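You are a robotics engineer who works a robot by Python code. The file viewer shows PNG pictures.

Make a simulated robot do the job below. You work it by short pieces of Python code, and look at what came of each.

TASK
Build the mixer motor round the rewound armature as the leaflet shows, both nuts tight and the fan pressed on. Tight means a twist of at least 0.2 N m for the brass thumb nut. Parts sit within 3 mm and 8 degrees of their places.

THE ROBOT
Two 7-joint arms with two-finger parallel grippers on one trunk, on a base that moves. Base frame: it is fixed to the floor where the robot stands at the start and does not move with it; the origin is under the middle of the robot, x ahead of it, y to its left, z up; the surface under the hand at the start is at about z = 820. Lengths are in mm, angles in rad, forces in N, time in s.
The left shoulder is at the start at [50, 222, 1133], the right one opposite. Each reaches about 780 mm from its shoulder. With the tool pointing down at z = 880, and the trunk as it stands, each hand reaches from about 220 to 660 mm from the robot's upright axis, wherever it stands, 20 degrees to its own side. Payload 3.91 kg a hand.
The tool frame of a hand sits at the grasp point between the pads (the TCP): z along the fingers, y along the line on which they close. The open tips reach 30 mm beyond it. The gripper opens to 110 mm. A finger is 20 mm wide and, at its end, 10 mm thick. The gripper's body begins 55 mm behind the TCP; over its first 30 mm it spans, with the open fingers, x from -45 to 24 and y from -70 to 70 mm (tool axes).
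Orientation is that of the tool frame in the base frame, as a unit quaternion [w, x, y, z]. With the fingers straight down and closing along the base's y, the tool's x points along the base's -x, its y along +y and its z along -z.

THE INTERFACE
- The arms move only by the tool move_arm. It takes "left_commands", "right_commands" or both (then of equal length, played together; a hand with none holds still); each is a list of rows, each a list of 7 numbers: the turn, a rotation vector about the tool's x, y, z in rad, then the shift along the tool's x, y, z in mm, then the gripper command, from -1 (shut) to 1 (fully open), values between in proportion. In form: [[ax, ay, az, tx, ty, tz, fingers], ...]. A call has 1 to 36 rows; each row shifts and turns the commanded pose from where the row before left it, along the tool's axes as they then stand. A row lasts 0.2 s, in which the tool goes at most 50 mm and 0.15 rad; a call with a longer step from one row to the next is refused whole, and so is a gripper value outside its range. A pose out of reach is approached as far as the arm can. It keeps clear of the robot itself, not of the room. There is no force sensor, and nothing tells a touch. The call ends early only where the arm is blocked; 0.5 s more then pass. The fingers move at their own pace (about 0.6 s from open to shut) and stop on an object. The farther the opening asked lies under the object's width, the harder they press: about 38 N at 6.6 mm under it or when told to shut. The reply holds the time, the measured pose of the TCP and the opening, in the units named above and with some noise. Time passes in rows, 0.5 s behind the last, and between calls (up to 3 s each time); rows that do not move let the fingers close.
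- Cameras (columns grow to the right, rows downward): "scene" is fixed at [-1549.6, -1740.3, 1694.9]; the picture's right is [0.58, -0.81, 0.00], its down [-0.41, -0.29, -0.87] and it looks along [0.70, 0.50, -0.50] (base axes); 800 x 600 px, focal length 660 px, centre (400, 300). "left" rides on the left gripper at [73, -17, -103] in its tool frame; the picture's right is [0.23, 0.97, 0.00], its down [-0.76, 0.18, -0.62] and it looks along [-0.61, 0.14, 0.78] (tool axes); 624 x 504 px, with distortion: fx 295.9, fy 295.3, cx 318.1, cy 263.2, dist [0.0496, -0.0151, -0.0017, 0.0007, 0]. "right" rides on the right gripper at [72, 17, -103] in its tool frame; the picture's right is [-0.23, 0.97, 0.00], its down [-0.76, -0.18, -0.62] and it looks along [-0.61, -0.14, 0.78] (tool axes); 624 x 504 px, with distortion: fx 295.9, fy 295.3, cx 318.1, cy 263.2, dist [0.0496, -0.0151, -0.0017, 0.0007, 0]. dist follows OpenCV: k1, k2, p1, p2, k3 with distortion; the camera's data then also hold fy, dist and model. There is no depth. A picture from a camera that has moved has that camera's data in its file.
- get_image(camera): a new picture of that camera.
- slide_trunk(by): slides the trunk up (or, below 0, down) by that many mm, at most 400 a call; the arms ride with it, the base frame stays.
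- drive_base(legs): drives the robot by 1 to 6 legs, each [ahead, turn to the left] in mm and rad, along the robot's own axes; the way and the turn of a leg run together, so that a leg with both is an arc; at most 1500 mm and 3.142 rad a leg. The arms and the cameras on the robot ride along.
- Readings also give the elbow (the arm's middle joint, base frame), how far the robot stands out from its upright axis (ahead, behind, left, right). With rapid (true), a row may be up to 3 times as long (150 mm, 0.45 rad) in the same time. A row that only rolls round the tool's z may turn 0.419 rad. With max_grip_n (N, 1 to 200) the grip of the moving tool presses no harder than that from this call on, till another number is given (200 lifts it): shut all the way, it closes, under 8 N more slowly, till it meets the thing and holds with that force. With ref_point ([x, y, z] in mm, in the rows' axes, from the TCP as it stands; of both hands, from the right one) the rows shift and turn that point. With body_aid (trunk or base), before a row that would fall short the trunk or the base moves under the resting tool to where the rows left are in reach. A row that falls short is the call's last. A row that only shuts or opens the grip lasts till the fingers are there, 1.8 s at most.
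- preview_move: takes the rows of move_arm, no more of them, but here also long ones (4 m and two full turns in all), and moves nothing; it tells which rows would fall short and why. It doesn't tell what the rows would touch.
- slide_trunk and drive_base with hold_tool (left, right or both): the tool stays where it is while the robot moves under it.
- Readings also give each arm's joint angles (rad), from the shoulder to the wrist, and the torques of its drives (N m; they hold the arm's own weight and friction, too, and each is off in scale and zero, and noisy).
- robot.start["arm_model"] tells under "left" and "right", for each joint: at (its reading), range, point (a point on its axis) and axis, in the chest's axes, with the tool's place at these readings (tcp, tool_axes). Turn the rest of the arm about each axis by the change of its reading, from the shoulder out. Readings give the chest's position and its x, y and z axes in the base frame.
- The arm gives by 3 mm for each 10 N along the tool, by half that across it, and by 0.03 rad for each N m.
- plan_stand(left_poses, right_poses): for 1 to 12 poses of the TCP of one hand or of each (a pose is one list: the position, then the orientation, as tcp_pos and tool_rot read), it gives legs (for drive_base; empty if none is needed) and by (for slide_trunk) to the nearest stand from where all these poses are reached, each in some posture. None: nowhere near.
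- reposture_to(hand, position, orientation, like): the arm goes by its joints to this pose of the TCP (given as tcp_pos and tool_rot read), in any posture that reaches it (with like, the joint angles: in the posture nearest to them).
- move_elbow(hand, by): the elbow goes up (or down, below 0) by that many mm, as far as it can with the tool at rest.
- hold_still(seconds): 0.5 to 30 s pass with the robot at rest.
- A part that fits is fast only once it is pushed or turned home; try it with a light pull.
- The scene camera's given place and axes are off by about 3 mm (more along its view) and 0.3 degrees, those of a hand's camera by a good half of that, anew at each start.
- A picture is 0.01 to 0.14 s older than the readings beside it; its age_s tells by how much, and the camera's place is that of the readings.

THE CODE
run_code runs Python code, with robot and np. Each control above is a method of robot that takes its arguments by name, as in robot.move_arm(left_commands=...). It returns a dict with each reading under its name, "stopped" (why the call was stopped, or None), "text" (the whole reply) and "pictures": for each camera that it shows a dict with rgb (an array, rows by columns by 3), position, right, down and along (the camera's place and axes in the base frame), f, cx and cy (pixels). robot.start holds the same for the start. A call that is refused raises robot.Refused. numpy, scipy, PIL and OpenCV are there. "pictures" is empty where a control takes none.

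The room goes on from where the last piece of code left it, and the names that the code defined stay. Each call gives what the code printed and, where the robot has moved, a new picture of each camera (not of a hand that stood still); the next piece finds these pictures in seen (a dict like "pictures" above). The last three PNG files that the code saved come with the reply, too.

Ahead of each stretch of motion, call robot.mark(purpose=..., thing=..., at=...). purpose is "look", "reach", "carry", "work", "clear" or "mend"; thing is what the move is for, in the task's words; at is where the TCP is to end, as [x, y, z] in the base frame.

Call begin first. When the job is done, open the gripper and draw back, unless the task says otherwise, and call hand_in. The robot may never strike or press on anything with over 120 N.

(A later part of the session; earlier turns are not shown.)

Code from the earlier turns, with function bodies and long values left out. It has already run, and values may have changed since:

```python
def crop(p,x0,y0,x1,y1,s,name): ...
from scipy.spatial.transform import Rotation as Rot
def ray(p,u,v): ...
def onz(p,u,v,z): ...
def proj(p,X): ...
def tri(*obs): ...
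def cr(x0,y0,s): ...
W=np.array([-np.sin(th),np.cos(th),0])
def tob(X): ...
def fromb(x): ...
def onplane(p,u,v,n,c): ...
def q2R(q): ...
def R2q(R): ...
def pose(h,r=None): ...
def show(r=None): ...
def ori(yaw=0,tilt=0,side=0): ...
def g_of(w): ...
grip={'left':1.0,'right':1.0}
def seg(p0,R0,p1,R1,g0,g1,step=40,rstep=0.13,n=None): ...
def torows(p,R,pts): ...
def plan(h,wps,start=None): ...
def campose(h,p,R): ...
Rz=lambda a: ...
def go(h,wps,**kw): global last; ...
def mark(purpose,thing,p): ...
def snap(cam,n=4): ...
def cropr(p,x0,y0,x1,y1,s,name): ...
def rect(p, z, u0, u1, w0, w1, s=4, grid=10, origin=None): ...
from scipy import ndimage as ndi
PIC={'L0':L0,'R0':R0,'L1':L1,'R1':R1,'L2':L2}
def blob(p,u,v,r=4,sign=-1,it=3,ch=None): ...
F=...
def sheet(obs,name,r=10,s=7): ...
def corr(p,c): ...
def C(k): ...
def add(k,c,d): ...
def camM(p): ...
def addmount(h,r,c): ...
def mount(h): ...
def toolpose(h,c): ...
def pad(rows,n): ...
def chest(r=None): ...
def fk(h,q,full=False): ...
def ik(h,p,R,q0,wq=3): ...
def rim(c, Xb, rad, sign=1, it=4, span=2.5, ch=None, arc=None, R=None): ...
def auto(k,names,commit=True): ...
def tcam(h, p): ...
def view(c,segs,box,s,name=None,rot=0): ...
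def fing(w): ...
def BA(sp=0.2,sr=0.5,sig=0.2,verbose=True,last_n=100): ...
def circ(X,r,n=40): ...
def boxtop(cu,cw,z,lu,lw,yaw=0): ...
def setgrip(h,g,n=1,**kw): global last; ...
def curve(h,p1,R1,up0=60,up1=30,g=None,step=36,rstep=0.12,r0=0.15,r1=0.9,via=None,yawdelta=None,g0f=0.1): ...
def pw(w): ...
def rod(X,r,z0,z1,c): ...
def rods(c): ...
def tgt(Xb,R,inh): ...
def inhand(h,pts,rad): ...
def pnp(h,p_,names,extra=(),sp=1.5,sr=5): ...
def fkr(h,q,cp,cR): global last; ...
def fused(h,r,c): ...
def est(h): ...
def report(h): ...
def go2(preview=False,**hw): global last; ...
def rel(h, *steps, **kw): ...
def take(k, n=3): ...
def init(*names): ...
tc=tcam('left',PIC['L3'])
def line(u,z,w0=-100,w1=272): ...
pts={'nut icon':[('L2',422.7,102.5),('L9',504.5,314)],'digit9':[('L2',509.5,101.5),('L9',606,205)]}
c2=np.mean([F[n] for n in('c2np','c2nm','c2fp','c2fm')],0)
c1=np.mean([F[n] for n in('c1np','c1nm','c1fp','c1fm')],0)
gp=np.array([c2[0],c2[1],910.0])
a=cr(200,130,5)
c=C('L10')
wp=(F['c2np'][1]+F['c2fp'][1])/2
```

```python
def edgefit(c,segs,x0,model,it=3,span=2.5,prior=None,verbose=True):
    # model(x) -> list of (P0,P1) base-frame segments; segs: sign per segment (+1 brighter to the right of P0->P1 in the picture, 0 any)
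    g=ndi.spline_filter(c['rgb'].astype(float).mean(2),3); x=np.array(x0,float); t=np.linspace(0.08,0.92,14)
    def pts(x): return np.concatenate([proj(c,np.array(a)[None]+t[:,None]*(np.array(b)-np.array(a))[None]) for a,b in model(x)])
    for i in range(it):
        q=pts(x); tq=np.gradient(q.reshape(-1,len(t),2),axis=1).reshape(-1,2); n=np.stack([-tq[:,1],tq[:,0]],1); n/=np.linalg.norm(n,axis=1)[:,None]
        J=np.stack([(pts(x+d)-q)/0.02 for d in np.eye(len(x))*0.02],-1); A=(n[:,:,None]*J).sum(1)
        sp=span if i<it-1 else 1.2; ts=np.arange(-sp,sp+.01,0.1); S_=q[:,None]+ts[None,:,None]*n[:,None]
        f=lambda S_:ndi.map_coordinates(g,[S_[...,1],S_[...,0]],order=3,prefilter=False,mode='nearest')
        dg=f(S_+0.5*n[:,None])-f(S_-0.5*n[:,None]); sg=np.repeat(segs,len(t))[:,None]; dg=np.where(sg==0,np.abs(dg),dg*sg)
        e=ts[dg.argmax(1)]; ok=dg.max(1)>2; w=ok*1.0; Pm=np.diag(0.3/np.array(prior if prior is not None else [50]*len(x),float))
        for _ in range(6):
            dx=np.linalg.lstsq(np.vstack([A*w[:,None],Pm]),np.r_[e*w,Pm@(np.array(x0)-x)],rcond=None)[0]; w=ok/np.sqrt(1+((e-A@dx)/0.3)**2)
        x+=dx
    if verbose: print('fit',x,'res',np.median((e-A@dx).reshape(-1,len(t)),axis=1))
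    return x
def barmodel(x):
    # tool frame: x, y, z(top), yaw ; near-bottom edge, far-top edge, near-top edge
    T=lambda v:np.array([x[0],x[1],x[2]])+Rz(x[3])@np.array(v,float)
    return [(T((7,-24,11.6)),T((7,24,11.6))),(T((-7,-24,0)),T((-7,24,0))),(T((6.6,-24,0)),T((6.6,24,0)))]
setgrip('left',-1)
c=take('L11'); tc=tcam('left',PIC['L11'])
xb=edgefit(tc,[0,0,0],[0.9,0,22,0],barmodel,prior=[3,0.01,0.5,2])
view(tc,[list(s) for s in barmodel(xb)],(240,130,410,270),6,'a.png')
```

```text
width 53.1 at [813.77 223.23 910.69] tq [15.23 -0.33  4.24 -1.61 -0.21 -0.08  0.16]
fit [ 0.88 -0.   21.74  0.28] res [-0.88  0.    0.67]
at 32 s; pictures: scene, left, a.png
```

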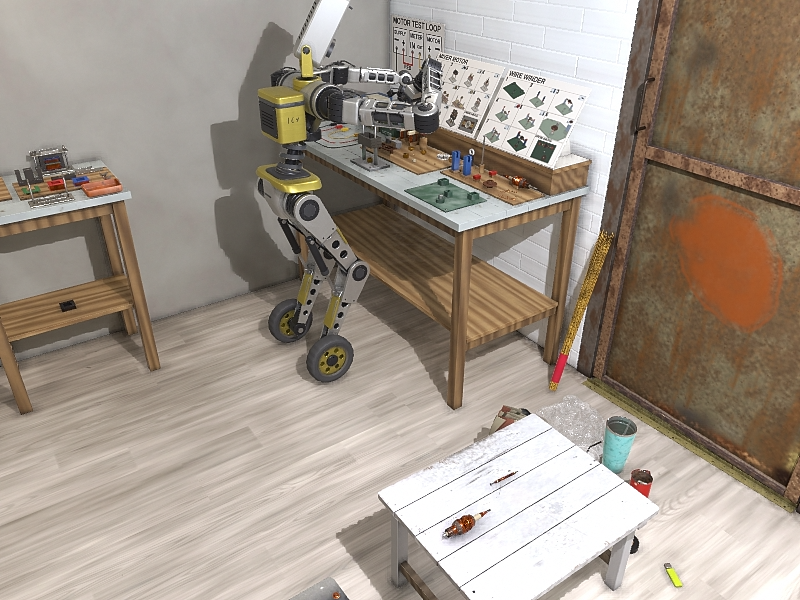

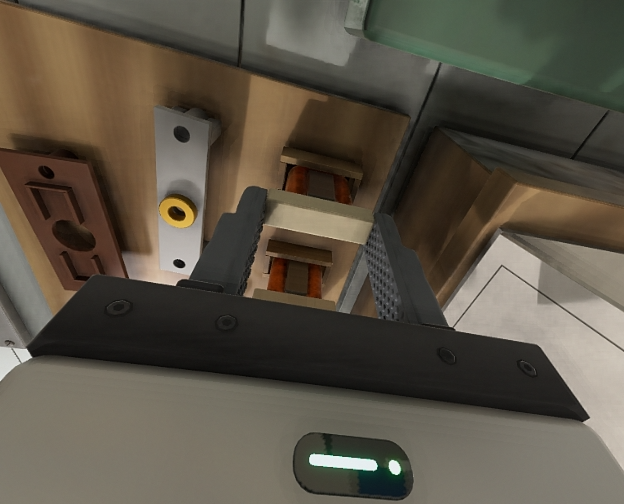

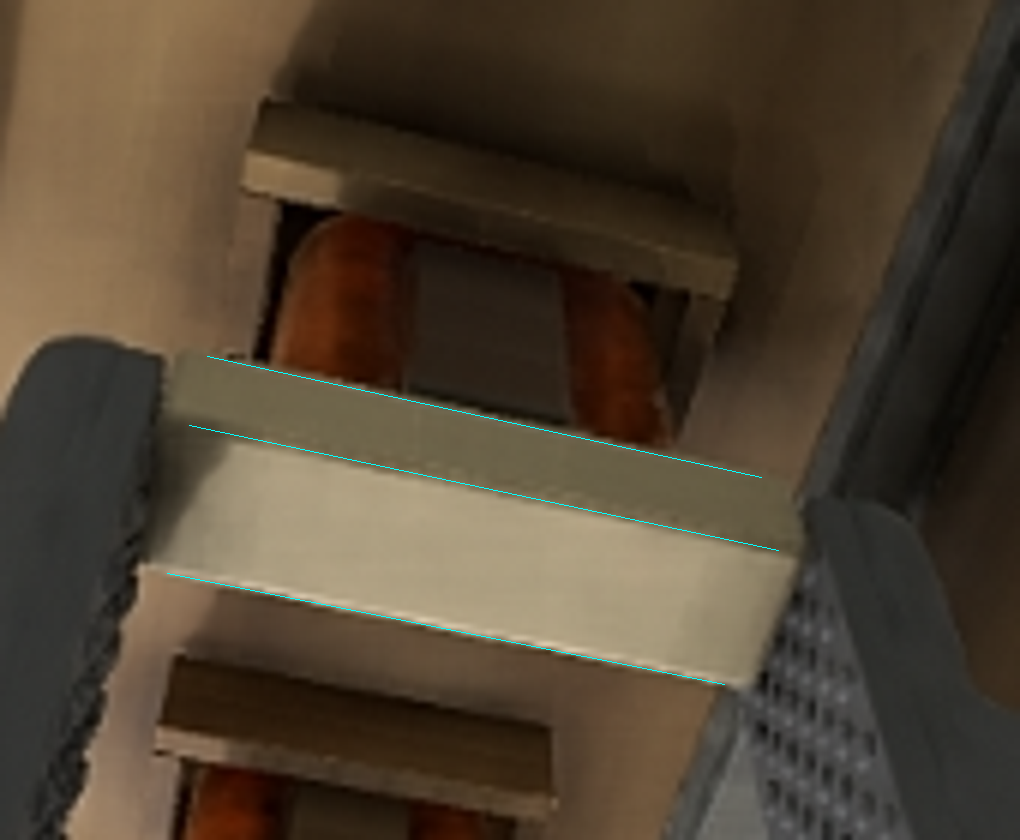

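```python
MC=np.array([523.8,57.5,0]); RL=ori(-90)
def carry(h,p1,R1,lift,**k):
    # straight lift, then a curve
    p,R=est(h); x=tob(p)
    from math import comb
    w=curve(h,p1,R1,start=x+[0,0,lift],**k)
    n=max(1,int(np.ceil(lift/14)))
    return [dict(p=x+[0,0,lift*f],R=R,n=1) for f in (np.arange(1,n+1)/n)**1.3]+w
def curve(h,p1,R1,up0=60,up1=30,g=None,step=38,rstep=0.125,r0=0.15,r1=0.9,via=None,yawdelta=None,g0f=0.1,start=None):
    p,R=est(h); p0=tob(p) if start is None else np.array(start,float); p1=np.array(p1,float)
    ctrl=[p0,p0+[0,0,up0]]+([np.array(v,float) for v in via] if via else [])+[p1+[0,0,up1],p1]
    from math import comb
    k=len(ctrl)-1; t=np.linspace(0,1,400); Pn=sum(comb(k,i)*((1-t)**(k-i)*t**i)[:,None]*ctrl[i] for i in range(k+1))
    s=np.r_[0,np.cumsum(np.linalg.norm(np.diff(Pn,axis=0),axis=1))]
    if yawdelta is None: rv=Rot.from_matrix(R1@R.T).as_rotvec(); Rf=lambda f:Rot.from_rotvec(rv*f).as_matrix()@R; ang=np.linalg.norm(rv)
    else:
        rv=Rot.from_matrix(R1@(Rz(yawdelta)@R).T).as_rotvec(); Rf=lambda f:Rot.from_rotvec(rv*f).as_matrix()@Rz(yawdelta*f)@R; ang=abs(np.radians(yawdelta))+np.linalg.norm(rv)*0.5
    g0=grip[h]; g=g0 if g is None else g
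    for n in range(2,34):
        v=np.minimum(np.minimum((np.arange(n)+(0.7 if start is None else 1.5))/2.2,(n-np.arange(n)-0.5)/2.8),1); f=np.r_[0,np.cumsum(v)]/v.sum()
        fr=np.clip((f-r0)/(r1-r0),0,1)
        if np.diff(f).max()*s[-1]<=step and np.diff(fr).max()*ang<=rstep: break
    return [dict(p=np.array([np.interp(f[i]*s[-1],s,Pn[:,j]) for j in range(3)]),R=Rf(fr[i]),g=g0+(g-g0)*float(np.clip((f[i]-g0f)/(0.8-g0f),0,1)),n=1) for i in range(1,n+1)]
tp=tgt(MC+[0,-27.9+1,950],RL,np.array([0.9,0,84]))
w=carry('left',tp,RL,24,up0=110,up1=70); pw(w)
mark('carry','field coil',tp)
go2(left=w)
```

```text
[[814.0, 223.0, 920.0], [814.0, 223.0, 935.0], [809.0, 220.0, 959.0], [790.0, 208.0, 987.0], [766.0, 191.0, 1008.0], [739.0, 173.0, 1025.0], [711.0, 154.0, 1038.0], [682.0, 135.0, 1048.0], [652.0, 115.0, 1056.0], [622.0, 95.0, 1062.0], [592.0, 75.0, 1064.0], [562.0, 55.0, 1063.0], [536.0, 38.0, 1054.0], [525.0, 30.0, 1040.0], [524.0, 30.0, 1034.0]]
left at [ 522.73   31.55 1033.54] fk [ 522.9    31.56 1033.85] yaw -89.90 lean [0.   0.11] width 53.1 tq [10.26  1.15  5.97 -2.93 -0.15 -0.05  0.08] chz 1134.2 stop None
   n 15 err [-1.07  1.85 -0.46] rot [ 0.11 -0.    0.1 ] q [ 1.95  0.27 -1.62  1.97  1.93 -1.49  0.1 ]
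at 36 s; pictures: scene, left
```

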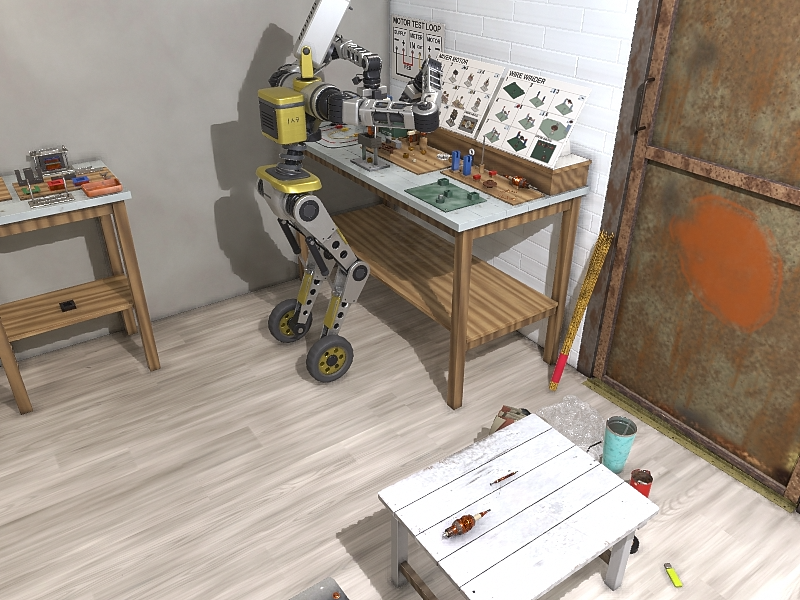

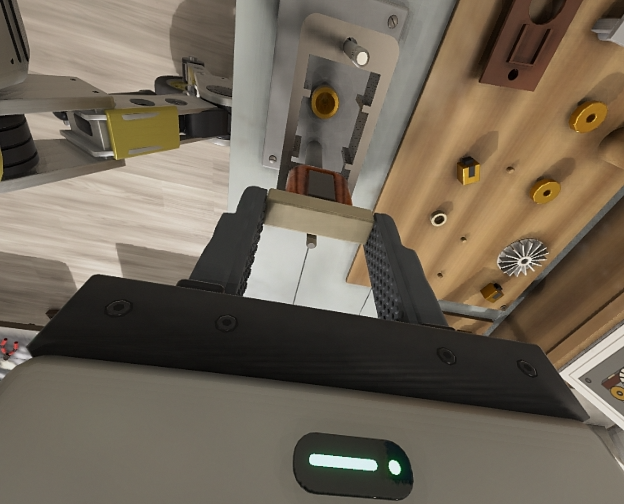

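```python
c=take('L12'); tc=tcam('left',PIC['L12'])
xb=edgefit(tc,[0,0,0],xb,barmodel,prior=[3,0.01,0.5,2])
rect(c,938,485,565,10,120,10,10).save('a.png')
auto('L12',['nutA','nutB','spacer','bp1','fan'])
cR=take('R12'); crop(PIC['R12'],290,100,420,270,6,'b.png')
```

```text
fit [ 1.26 -0.   21.67  0.34] res [-0.08 -0.08  1.19]
L12 nutA [759.59  93.56 841.19] dia 7.15 0.09
L12 nutB [772.4   22.94 840.98] dia 6.82 0.08
L12 spacer [682.07 -33.61 835.29] dia 11.14 0.09
L12 bp1 [668.07 108.23 847.29] dia 7.71 0.09
L12 fan [811.39 -63.54 839.01] dia 7.95 0.09
at 36 s; pictures: a.png, b.png
```

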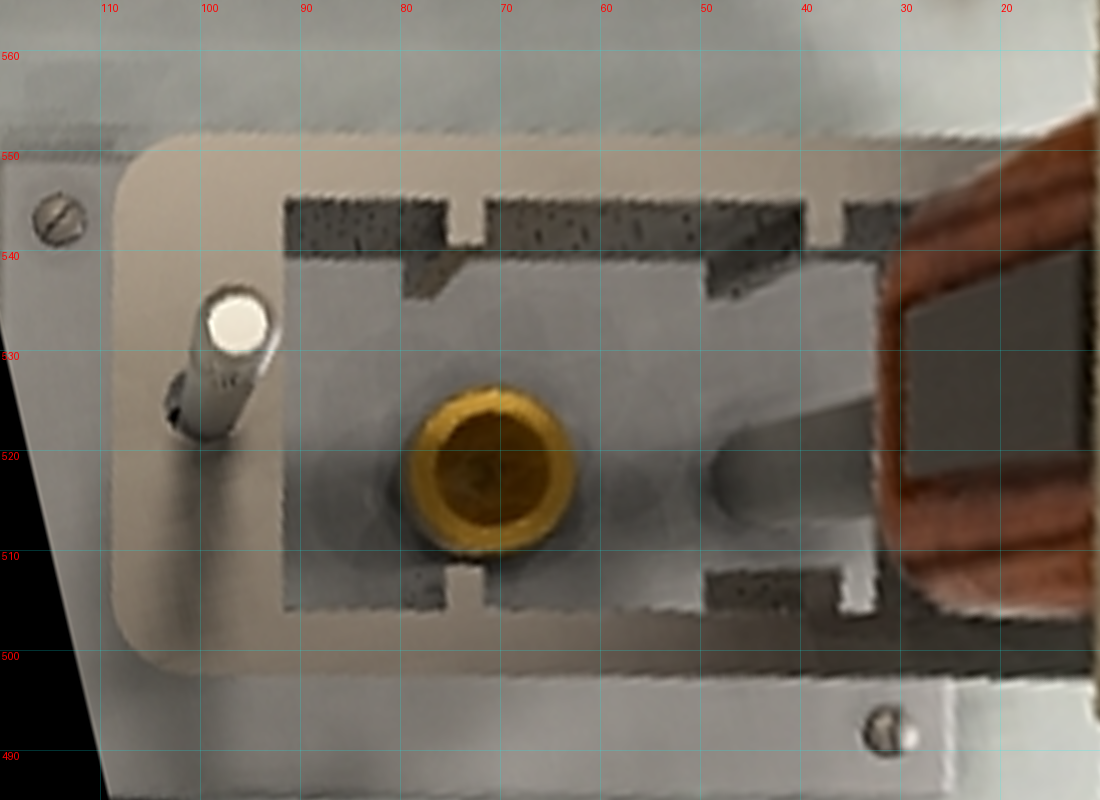

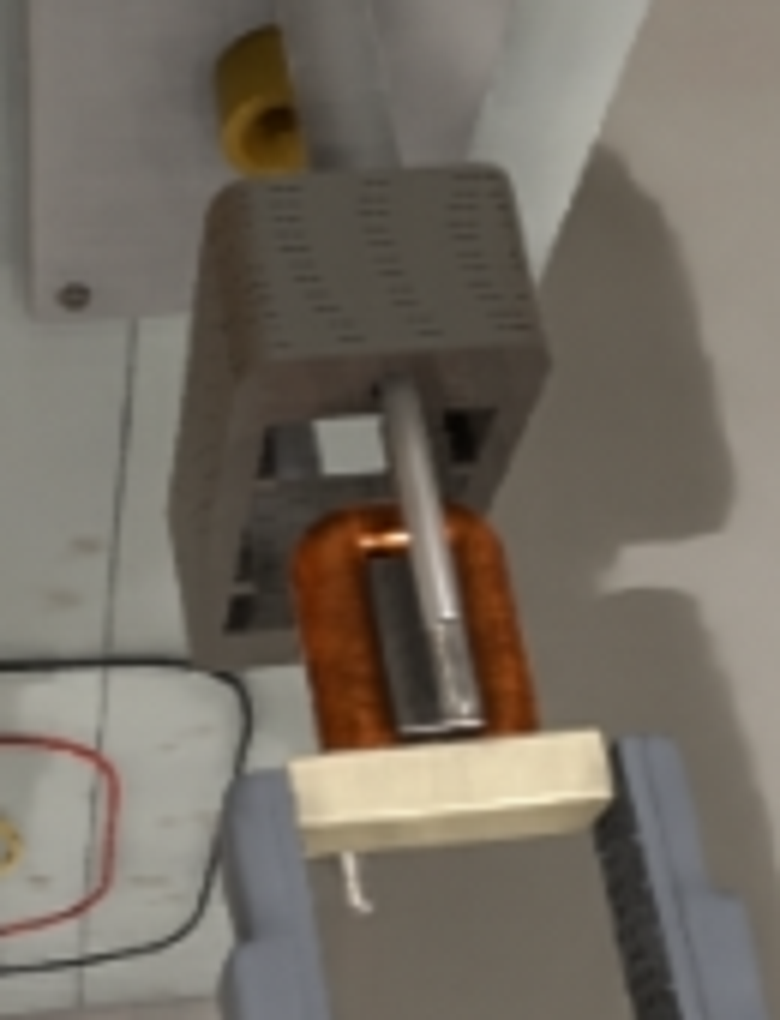

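```python
def statmodel(parts):
    def m(x):
        T=lambda a,b:fromb(np.array([x[0],x[1],x[2]])+Rz(x[3])@np.array([a,b,0.]))
        D={'end':(T(-19,36),T(19,36)),'farout':(T(27,-10),T(27,44)),'nearout':(T(-27,-10),T(-27,44)),'farin':(T(20.4,-14),T(20.4,14)),'farin2':(T(20.4,21),T(20.4,35)),'nearin':(T(-20.4,-14),T(-20.4,14)),'endout':(T(-17,53),T(17,53)),'ribR':(T(16,-20),T(20,-20)),'ribR2':(T(16,-16),T(20,-16)),'ribL':(T(16,20),T(20,20))}
        return [D[k] for k in parts]
    return m
def statfit(c,x0,parts=('end','farout','nearout','farin','farin2','endout','ribR','ribR2'),name=None,box=(230,0,430,230)):
    m=statmodel(parts); x=edgefit(c,[0]*len(parts),x0,m,prior=[5,5,1,1],it=4)
    if name: view(c,[list(s) for s in m(x)],box,5,name)
    return x
xs=statfit(c,[524.4,55.5,938.5,0]); p,R=c['tool']
a=lambda u,v:(u,v)
wx=edgefit(tc,[0,0],[0,14.5],lambda x:[((8,x[0]-x[1]/2,48),(8,x[0]-x[1]/2,68)),((8,x[0]+x[1]/2,48),(8,x[0]+x[1]/2,68))])
coil=tob(p+R@[1.0,0,84]); d=xs[:3]+[0,-27.9,0]-coil; print(coil,d)
rel('left',((d[0],d[1],-4),1),((0,0,-4),1))
c=take('L13'); xs=statfit(c,xs,name='a.png'); p,R=c['tool']; coil=tob(p+R@[1.0,0,84]); d=xs[:3]+[0,-27.9,0]-coil; print(coil,d)
```

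```text
fit [524.38  55.74 938.51  -0.23] res [ 0.08 -0.   -0.21  0.05  0.2   0.08 -0.15  0.04]
fit [ 0.23 14.53] res [0. 0.]
[522.71  32.71 949.54] [  1.67  -4.87 -11.03]
left at [ 524.8    26.18 1025.47] fk [ 524.52   26.15 1025.67] yaw -89.92 lean [-0.04  0.06] width 53.1 tq [10.53  1.74  5.75 -2.87 -0.23 -0.01  0.08] chz 1134.2 stop None
   n 2 err [ 0.43 -0.5  -0.07] rot [-0.06  0.05 -0.01] q [ 1.94  0.26 -1.63  1.95  1.91 -1.47  0.1 ]
fit [524.97  55.71 938.41  -0.2 ] res [ 0.09 -0.05 -0.21  0.09  0.15  0.09 -0.3   0.  ]
[524.73  27.26 941.48] [ 0.25  0.55 -3.07]
at 36 s; pictures: scene, left, a.png
```

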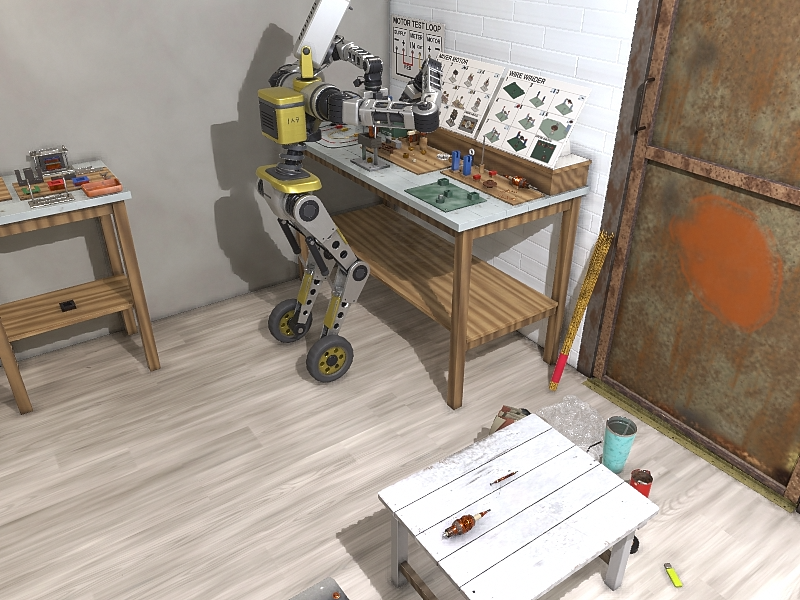

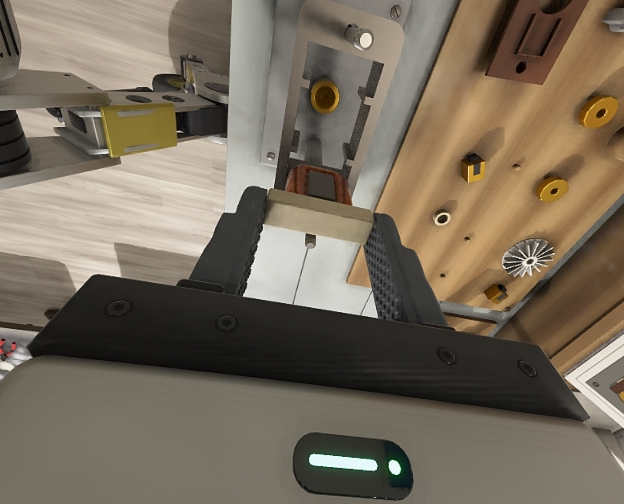

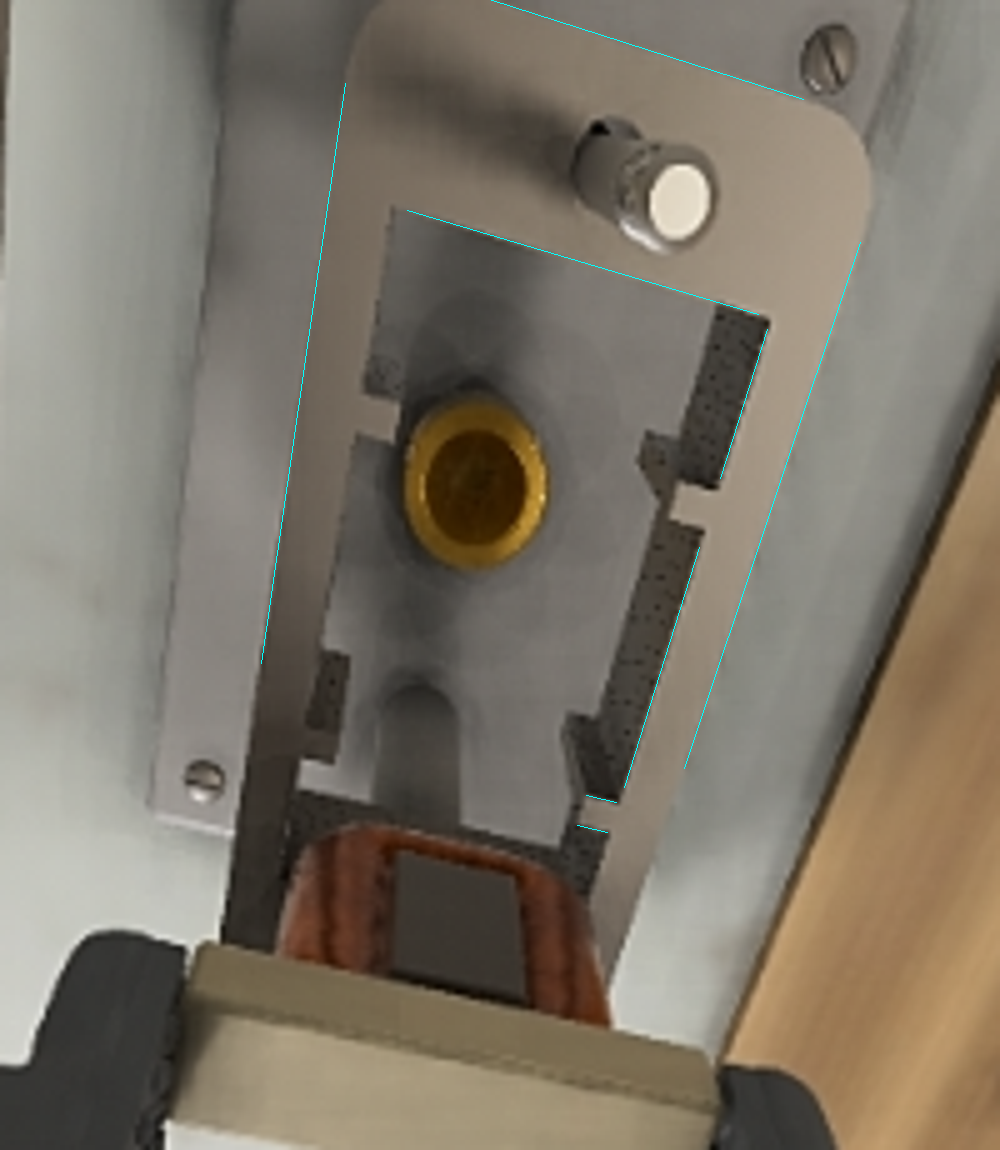

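```python
z0=tob(est('left')[0])[2]
rel('left',((0.1,0.5,-2),1),((0,0,-14),3))
z1=tob(est('left')[0])[2]
if z0-z1>14:
    rel('left',((0,0,-32),4),((0,0,-7.5),3))
c=take('L14'); tc=tcam('left',PIC['L14']); edgefit(tc,[0,0,0],xb,barmodel,prior=[3,0.01,0.5,2])
```

```text
left at [ 525.38   27.13 1009.85] fk [ 525.31   26.92 1010.3 ] yaw -89.91 lean [0.01 0.12] width 53.1 tq [ 9.85  1.56  5.56 -2.82 -0.26  0.04  0.1 ] chz 1134.2 stop None
   n 4 err [0.48 0.46 0.37] rot [ 0.06 -0.06  0.01] q [ 1.91  0.26 -1.66  1.97  1.87 -1.45  0.11]
left at [524.59  26.34 973.72] fk [524.61  26.39 973.54] yaw -89.90 lean [0.02 0.1 ] width 53.1 tq [ 7.3   0.52  3.39 -1.94 -0.52  0.34  0.1 ] chz 1134.4 stop None
   n 7 err [-0.76 -0.8   3.37] rot [-0.01 -0.02  0.02] q [ 1.85  0.24 -1.73  1.99  1.79 -1.38  0.13]
fit [ 1.39 -0.   21.09  0.48] res [-0.47  0.06  0.84]
at 39 s; pictures: scene, left
```

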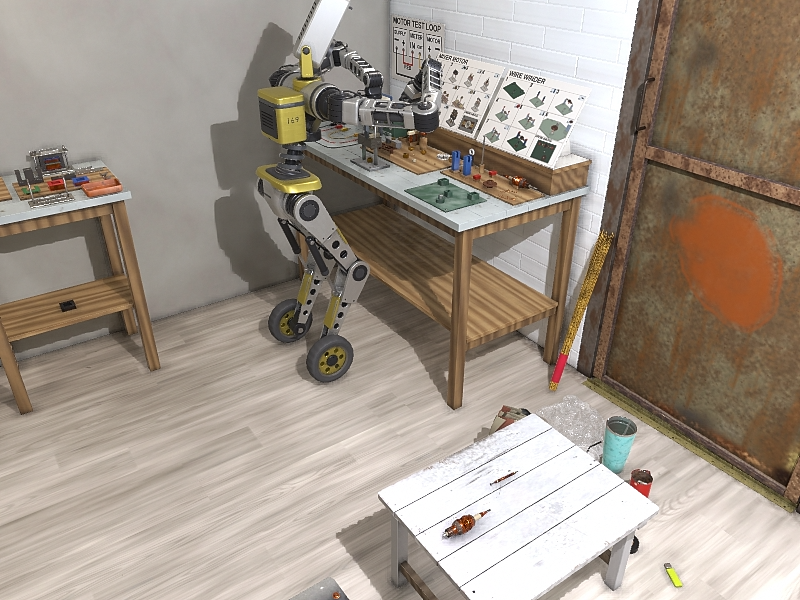

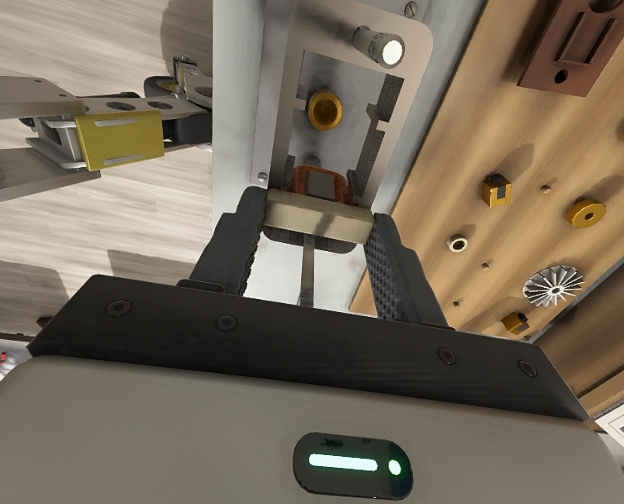

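```python
xs=statfit(c,xs,parts=('end','farout','nearout','farin','farin2','ribL'))
crop(PIC['L14'],240,130,410,270,7,'a.png')
cR=take('R14',6); cropr(PIC['R14'],300,120,400,220,10,'b.png')
```

```text
fit [524.41  55.3  938.58  -0.35] res [-0.29 -0.1   0.08  0.04  0.    0.22]
at 39 s; pictures: a.png, b.png
```

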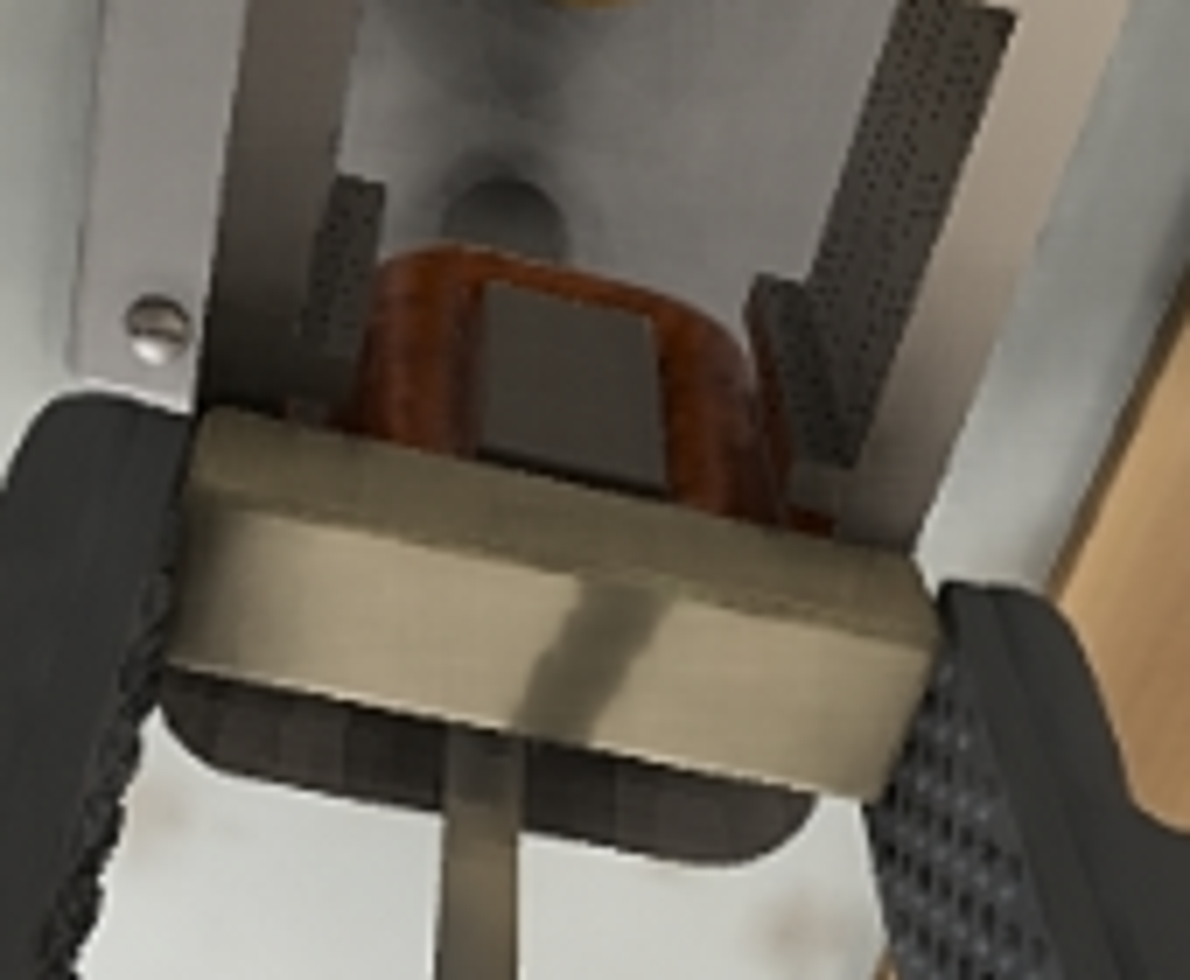

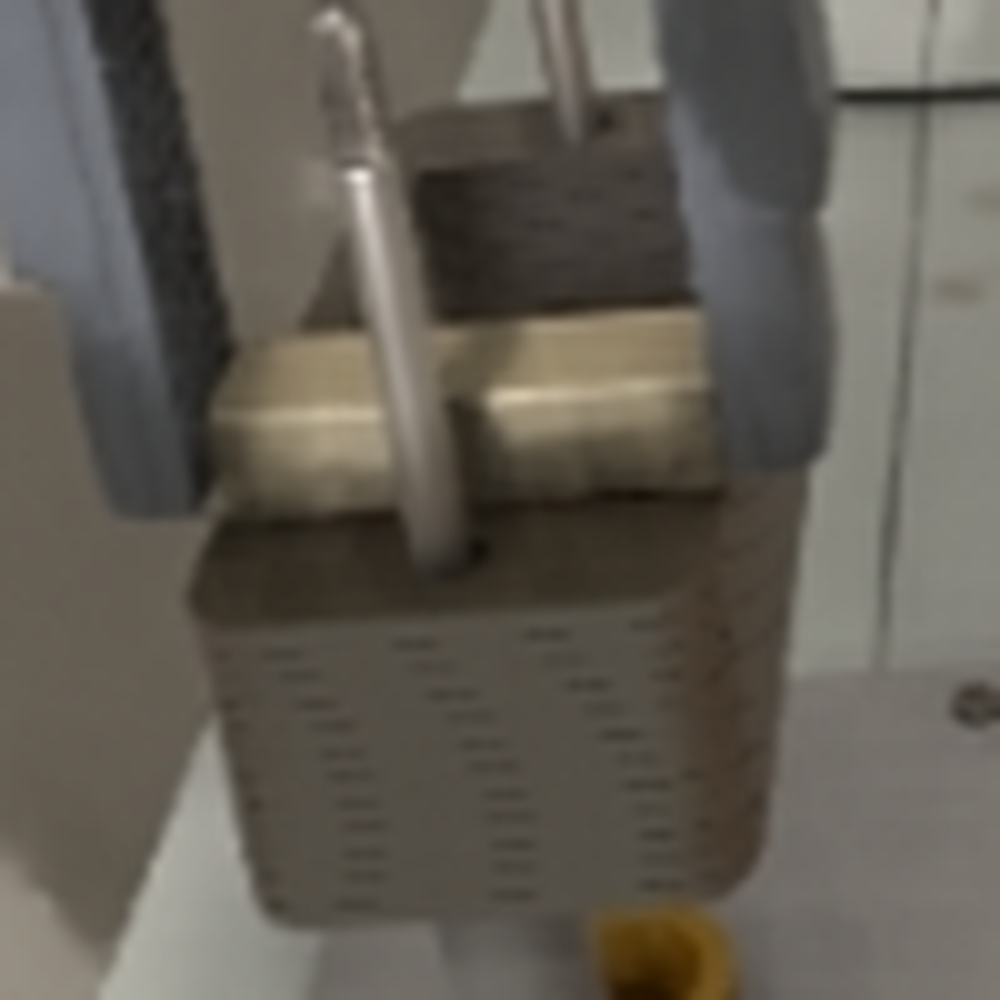

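```python
mark('clear','field coil',(524,27,1010))
setgrip('left',g_of(67))
c1=np.mean([F[n] for n in('c1np','c1nm','c1fp','c1fm')],0)
gp=np.array([c1[0],c1[1],910.0])
w=carry('left',gp+[0,0,14],ori(-89.6),30,up0=70,up1=150); pw(w)
mark('reach','second field coil',gp)
go2(left=w)
c=take('L15'); view(c,[boxtop(*c1,53.5,14,0.4)],(200,110,440,300),5,'a.png')
```

```text
width 67.2 at [524.58  26.41 969.47] tq [10.9   1.88  6.1  -2.48 -0.25  0.04  0.2 ]
[[525.0, 26.0, 977.0], [525.0, 26.0, 987.0], [525.0, 26.0, 999.0], [534.0, 31.0, 1020.0], [562.0, 43.0, 1036.0], [593.0, 57.0, 1044.0], [625.0, 71.0, 1046.0], [657.0, 86.0, 1045.0], [689.0, 100.0, 1041.0], [720.0, 113.0, 1033.0], [749.0, 127.0, 1020.0], [777.0, 139.0, 1002.0], [798.0, 149.0, 977.0], [810.0, 154.0, 949.0], [813.0, 155.0, 930.0], [813.0, 155.0, 924.0]]
left at [812.25 156.78 924.38] fk [812.45 156.86 923.81] yaw -89.52 lean [ 0.01 -0.26] width 67.2 tq [15.33  0.33  3.93 -1.79 -0.21  0.    0.08] chz 1134.6 stop None
   n 16 err [-0.8   1.66  0.38] rot [-0.26 -0.01  0.08] q [ 1.59  0.17 -1.73  0.72  1.7  -1.48 -1.02]
at 43 s; pictures: scene, left, a.png
```

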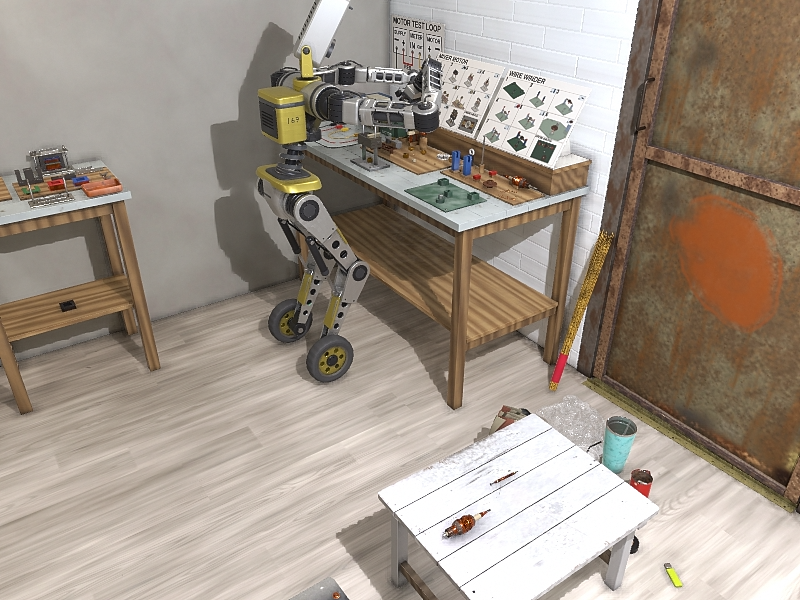

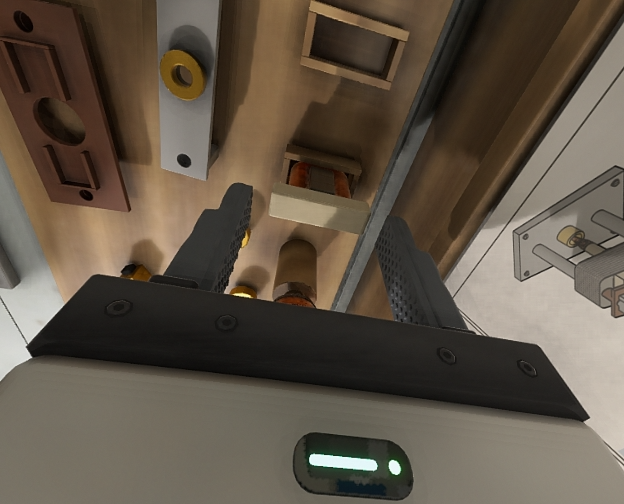

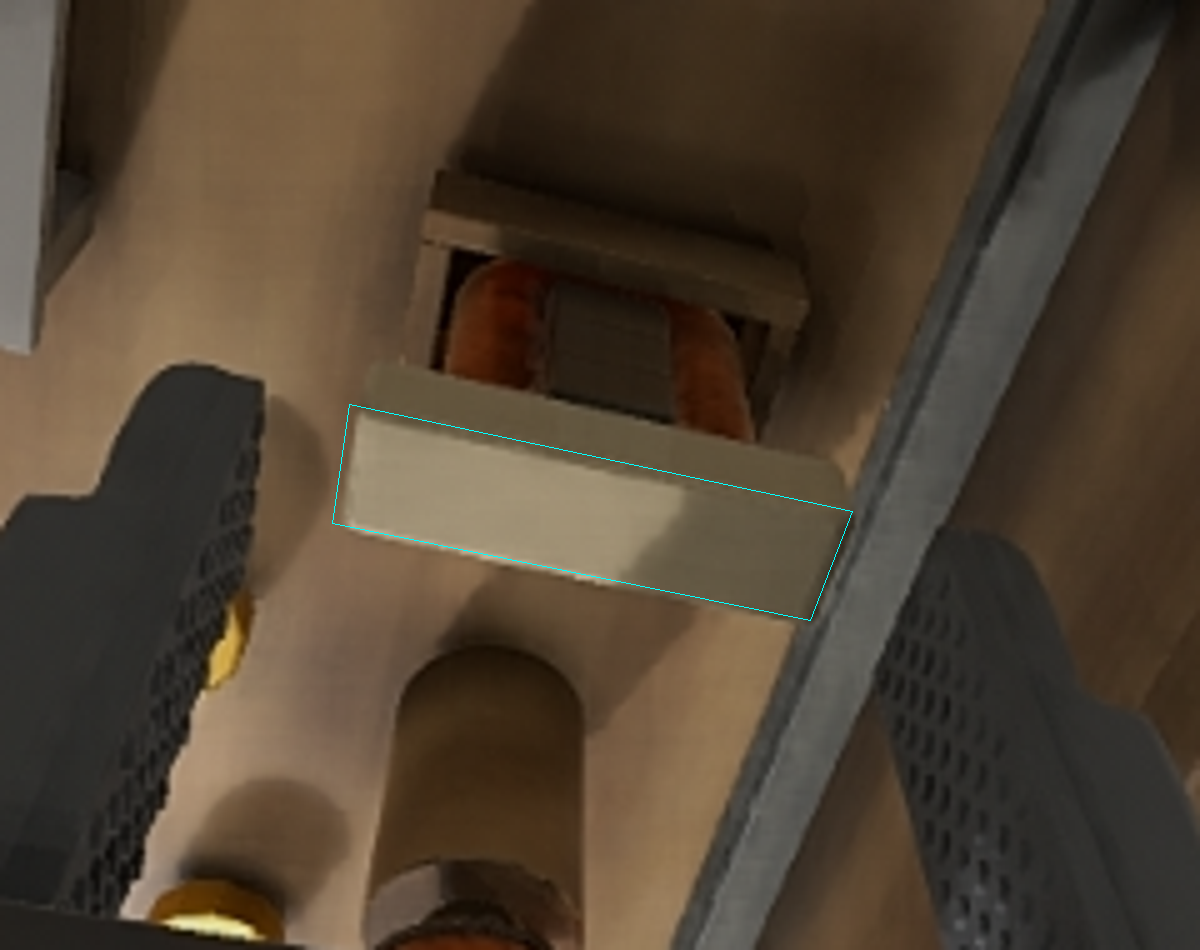

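```python
auto('L15',['br1','bp1','bp2'])
rel('left',((0.8,-1.6,-9),1),((0,0,-5.3),1))
setgrip('left',-1)
c=take('L16'); tc=tcam('left',PIC['L16']); xb=edgefit(tc,[0,0,0],[0,0,21.8,0],barmodel,prior=[3,0.01,0.5,2])
ML=np.array([524.6,55.6,0])
tp=tgt(ML+[0,27.9-1.5,953],RL,np.array([xb[0],0,84]))
w=carry('left',tp,RL,24,up0=100,up1=50,via=[(700,140,1060),(600,55,1075)]); pw(w)
```

```text
L15 br1 [733.72 152.01 855.15] dia 7.84 0.02
L15 bp1 [669.31 109.57 847.29] dia 7.75 0.1
L15 bp2 [662.29 196.78 846.78] dia 7.82 0.1
left at [813.84 155.31 910.28] fk [813.93 154.74 910.81] yaw -89.52 lean [ 0.05 -0.3 ] width 67.2 tq [16.02  0.21  3.97 -1.82 -0.19 -0.03  0.1 ] chz 1134.6 stop None
   n 2 err [0.78 0.11 0.23] rot [-0.04 -0.04 -0.01] q [ 1.56  0.16 -1.72  0.7   1.69 -1.46 -1.03]
width 53.1 at [813.6  155.79 910.28] tq [15.52  0.06  3.88 -1.15 -0.22  0.07  0.17]
fit [ 0.17 -0.   21.02 -0.02] res [-0.42  0.17  1.05]
[[814.0, 156.0, 920.0], [814.0, 156.0, 934.0], [811.0, 155.0, 959.0], [794.0, 152.0, 992.0], [768.0, 144.0, 1016.0], [738.0, 134.0, 1034.0], [705.0, 123.0, 1047.0], [672.0, 111.0, 1057.0], [638.0, 99.0, 1064.0], [603.0, 89.0, 1069.0], [567.0, 81.0, 1069.0], [535.0, 80.0, 1060.0], [525.0, 82.0, 1044.0], [525.0, 82.0, 1037.0]]
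at 45 s; pictures: scene, left
```

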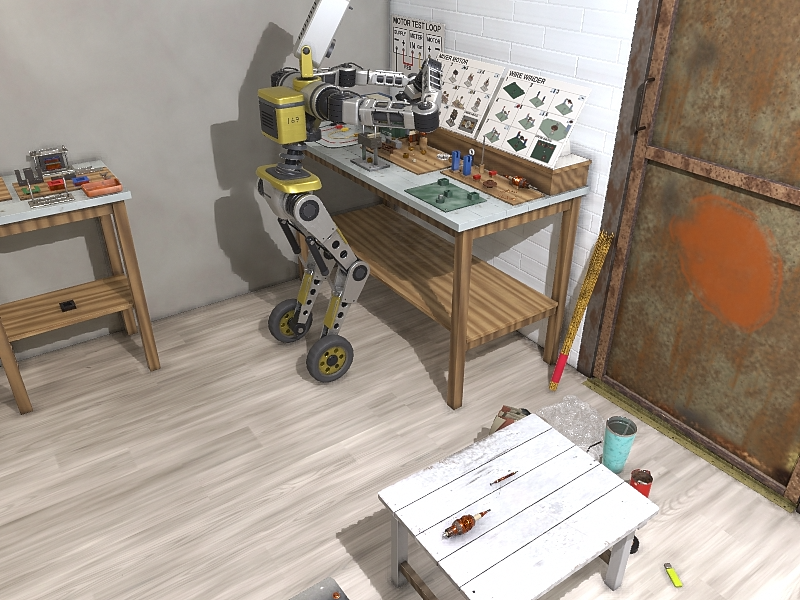

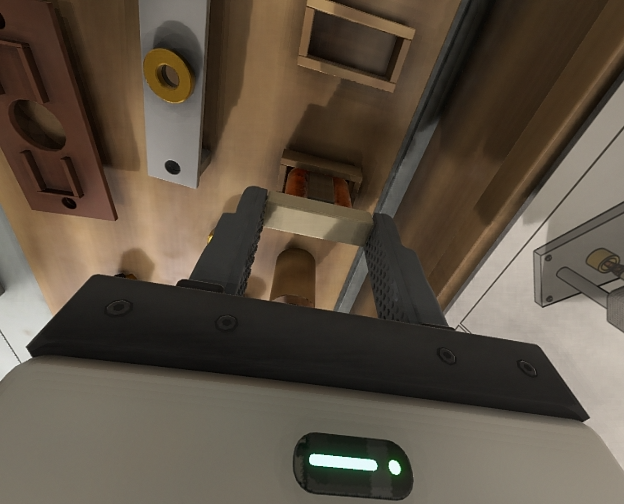

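```python
mark('carry','second field coil',tp)
go2(left=w)
c=take('L17'); tc=tcam('left',PIC['L17']); xb=edgefit(tc,[0,0,0],xb,barmodel,prior=[3,0.01,0.5,2])
rect(c,938.5,485,565,10,120,10,10).save('a.png')
```

```text
left at [ 525.48   81.5  1036.75] fk [ 525.91   81.27 1036.78] yaw -89.93 lean [-0.22  0.39] width 53.1 tq [ 9.61  0.81  5.41 -2.81 -0.18 -0.02  0.17] chz 1131.6 stop None
   n 14 err [ 0.88 -0.34 -0.25] rot [0.39 0.22 0.07] q [ 1.98  0.45 -1.63  2.07  1.95 -1.51  0.03]
fit [ 0.35 -0.   20.98  0.59] res [-0.09 -0.09  1.2 ]
at 49 s; pictures: scene, left, a.png
```

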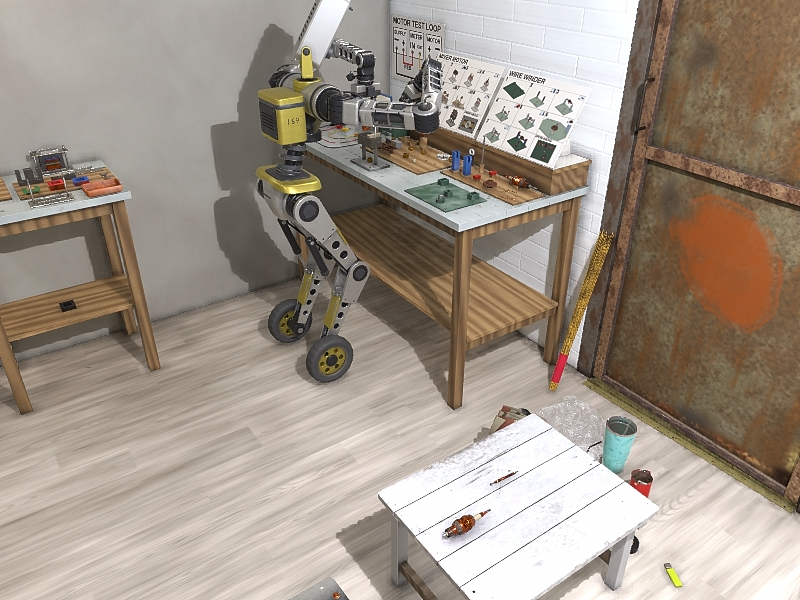

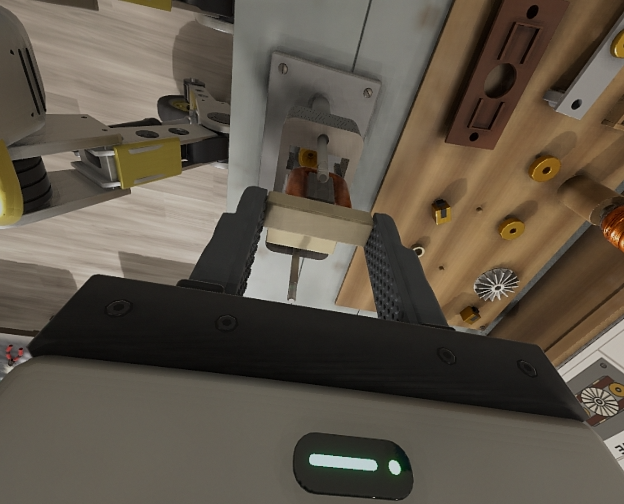

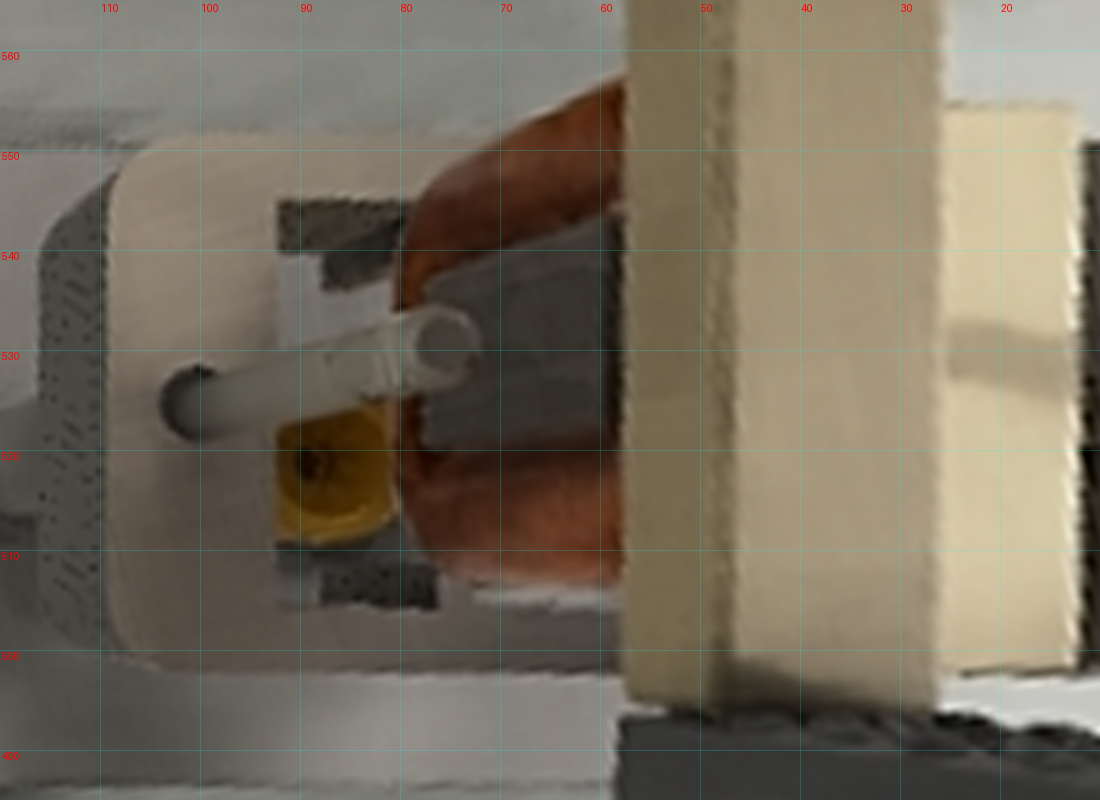

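```python
def statmodel2(x):
    T=lambda a,b:fromb(np.array([x[0],x[1],x[2]])+Rz(x[3])@np.array([a,b,0.]))
    return [(T(-16,36),T(-4,36)),(T(12,36),T(19,36)),(T(27,24),T(27,44)),(T(-27,5),T(-27,44)),(T(20.4,25),T(20.4,35)),(T(-15,53),T(15,53))]
xs=edgefit(c,[0]*6,[524.75,56.3,938.5,-0.25],statmodel2,prior=[5,5,0.3,0.2],it=4)
Rg=PIC['L16']['tool'][1]; bot=np.array([xb[0],0,21.5])+Rg.T@[0,0,-63]
p,R=c['tool']; print(tob(p+R@bot))
Rn=Rz(-0.6)@Rg
go2(left=[dict(p=tgt([xs[0],xs[1]+27.9,946],Rn,bot),R=Rn,n=1),dict(p=tgt([xs[0],xs[1]+27.9,942],Rn,bot),R=Rn,n=1)])
c=take('L18'); xs=edgefit(c,[0]*6,xs,statmodel2,prior=[5,5,0.3,0.2],it=4); p,R=c['tool']; d=xs[:3]+[0,27.9,0]-tob(p+R@bot); print(d)
view(c,[list(s) for s in statmodel2(xs)],(250,80,400,230),7,'a.png')
```

```text
fit [524.5   56.28 938.47  -0.2 ] res [ 0.08 -0.01  0.    0.    0.   -0.02]
[525.05  82.74 952.25]
left at [ 524.5    84.23 1026.52] fk [ 524.3    84.31 1026.1 ] yaw -89.96 lean [ 0.35 -0.62] width 53.1 tq [ 9.87  1.35  5.43 -2.91 -0.29  0.09  0.16] chz 1131.6 stop None
   n 2 err [0.04 0.27 0.02] rot [-0.31 -0.25  0.06] q [ 1.96  0.47 -1.65  2.1   1.91 -1.48  0.04]
fit [524.89  56.19 938.66  -0.26] res [ 0.11  0.11  0.   -0.05  0.05 -0.08]
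[-0.02  0.1  -3.37]
at 50 s; pictures: scene, left, a.png
```

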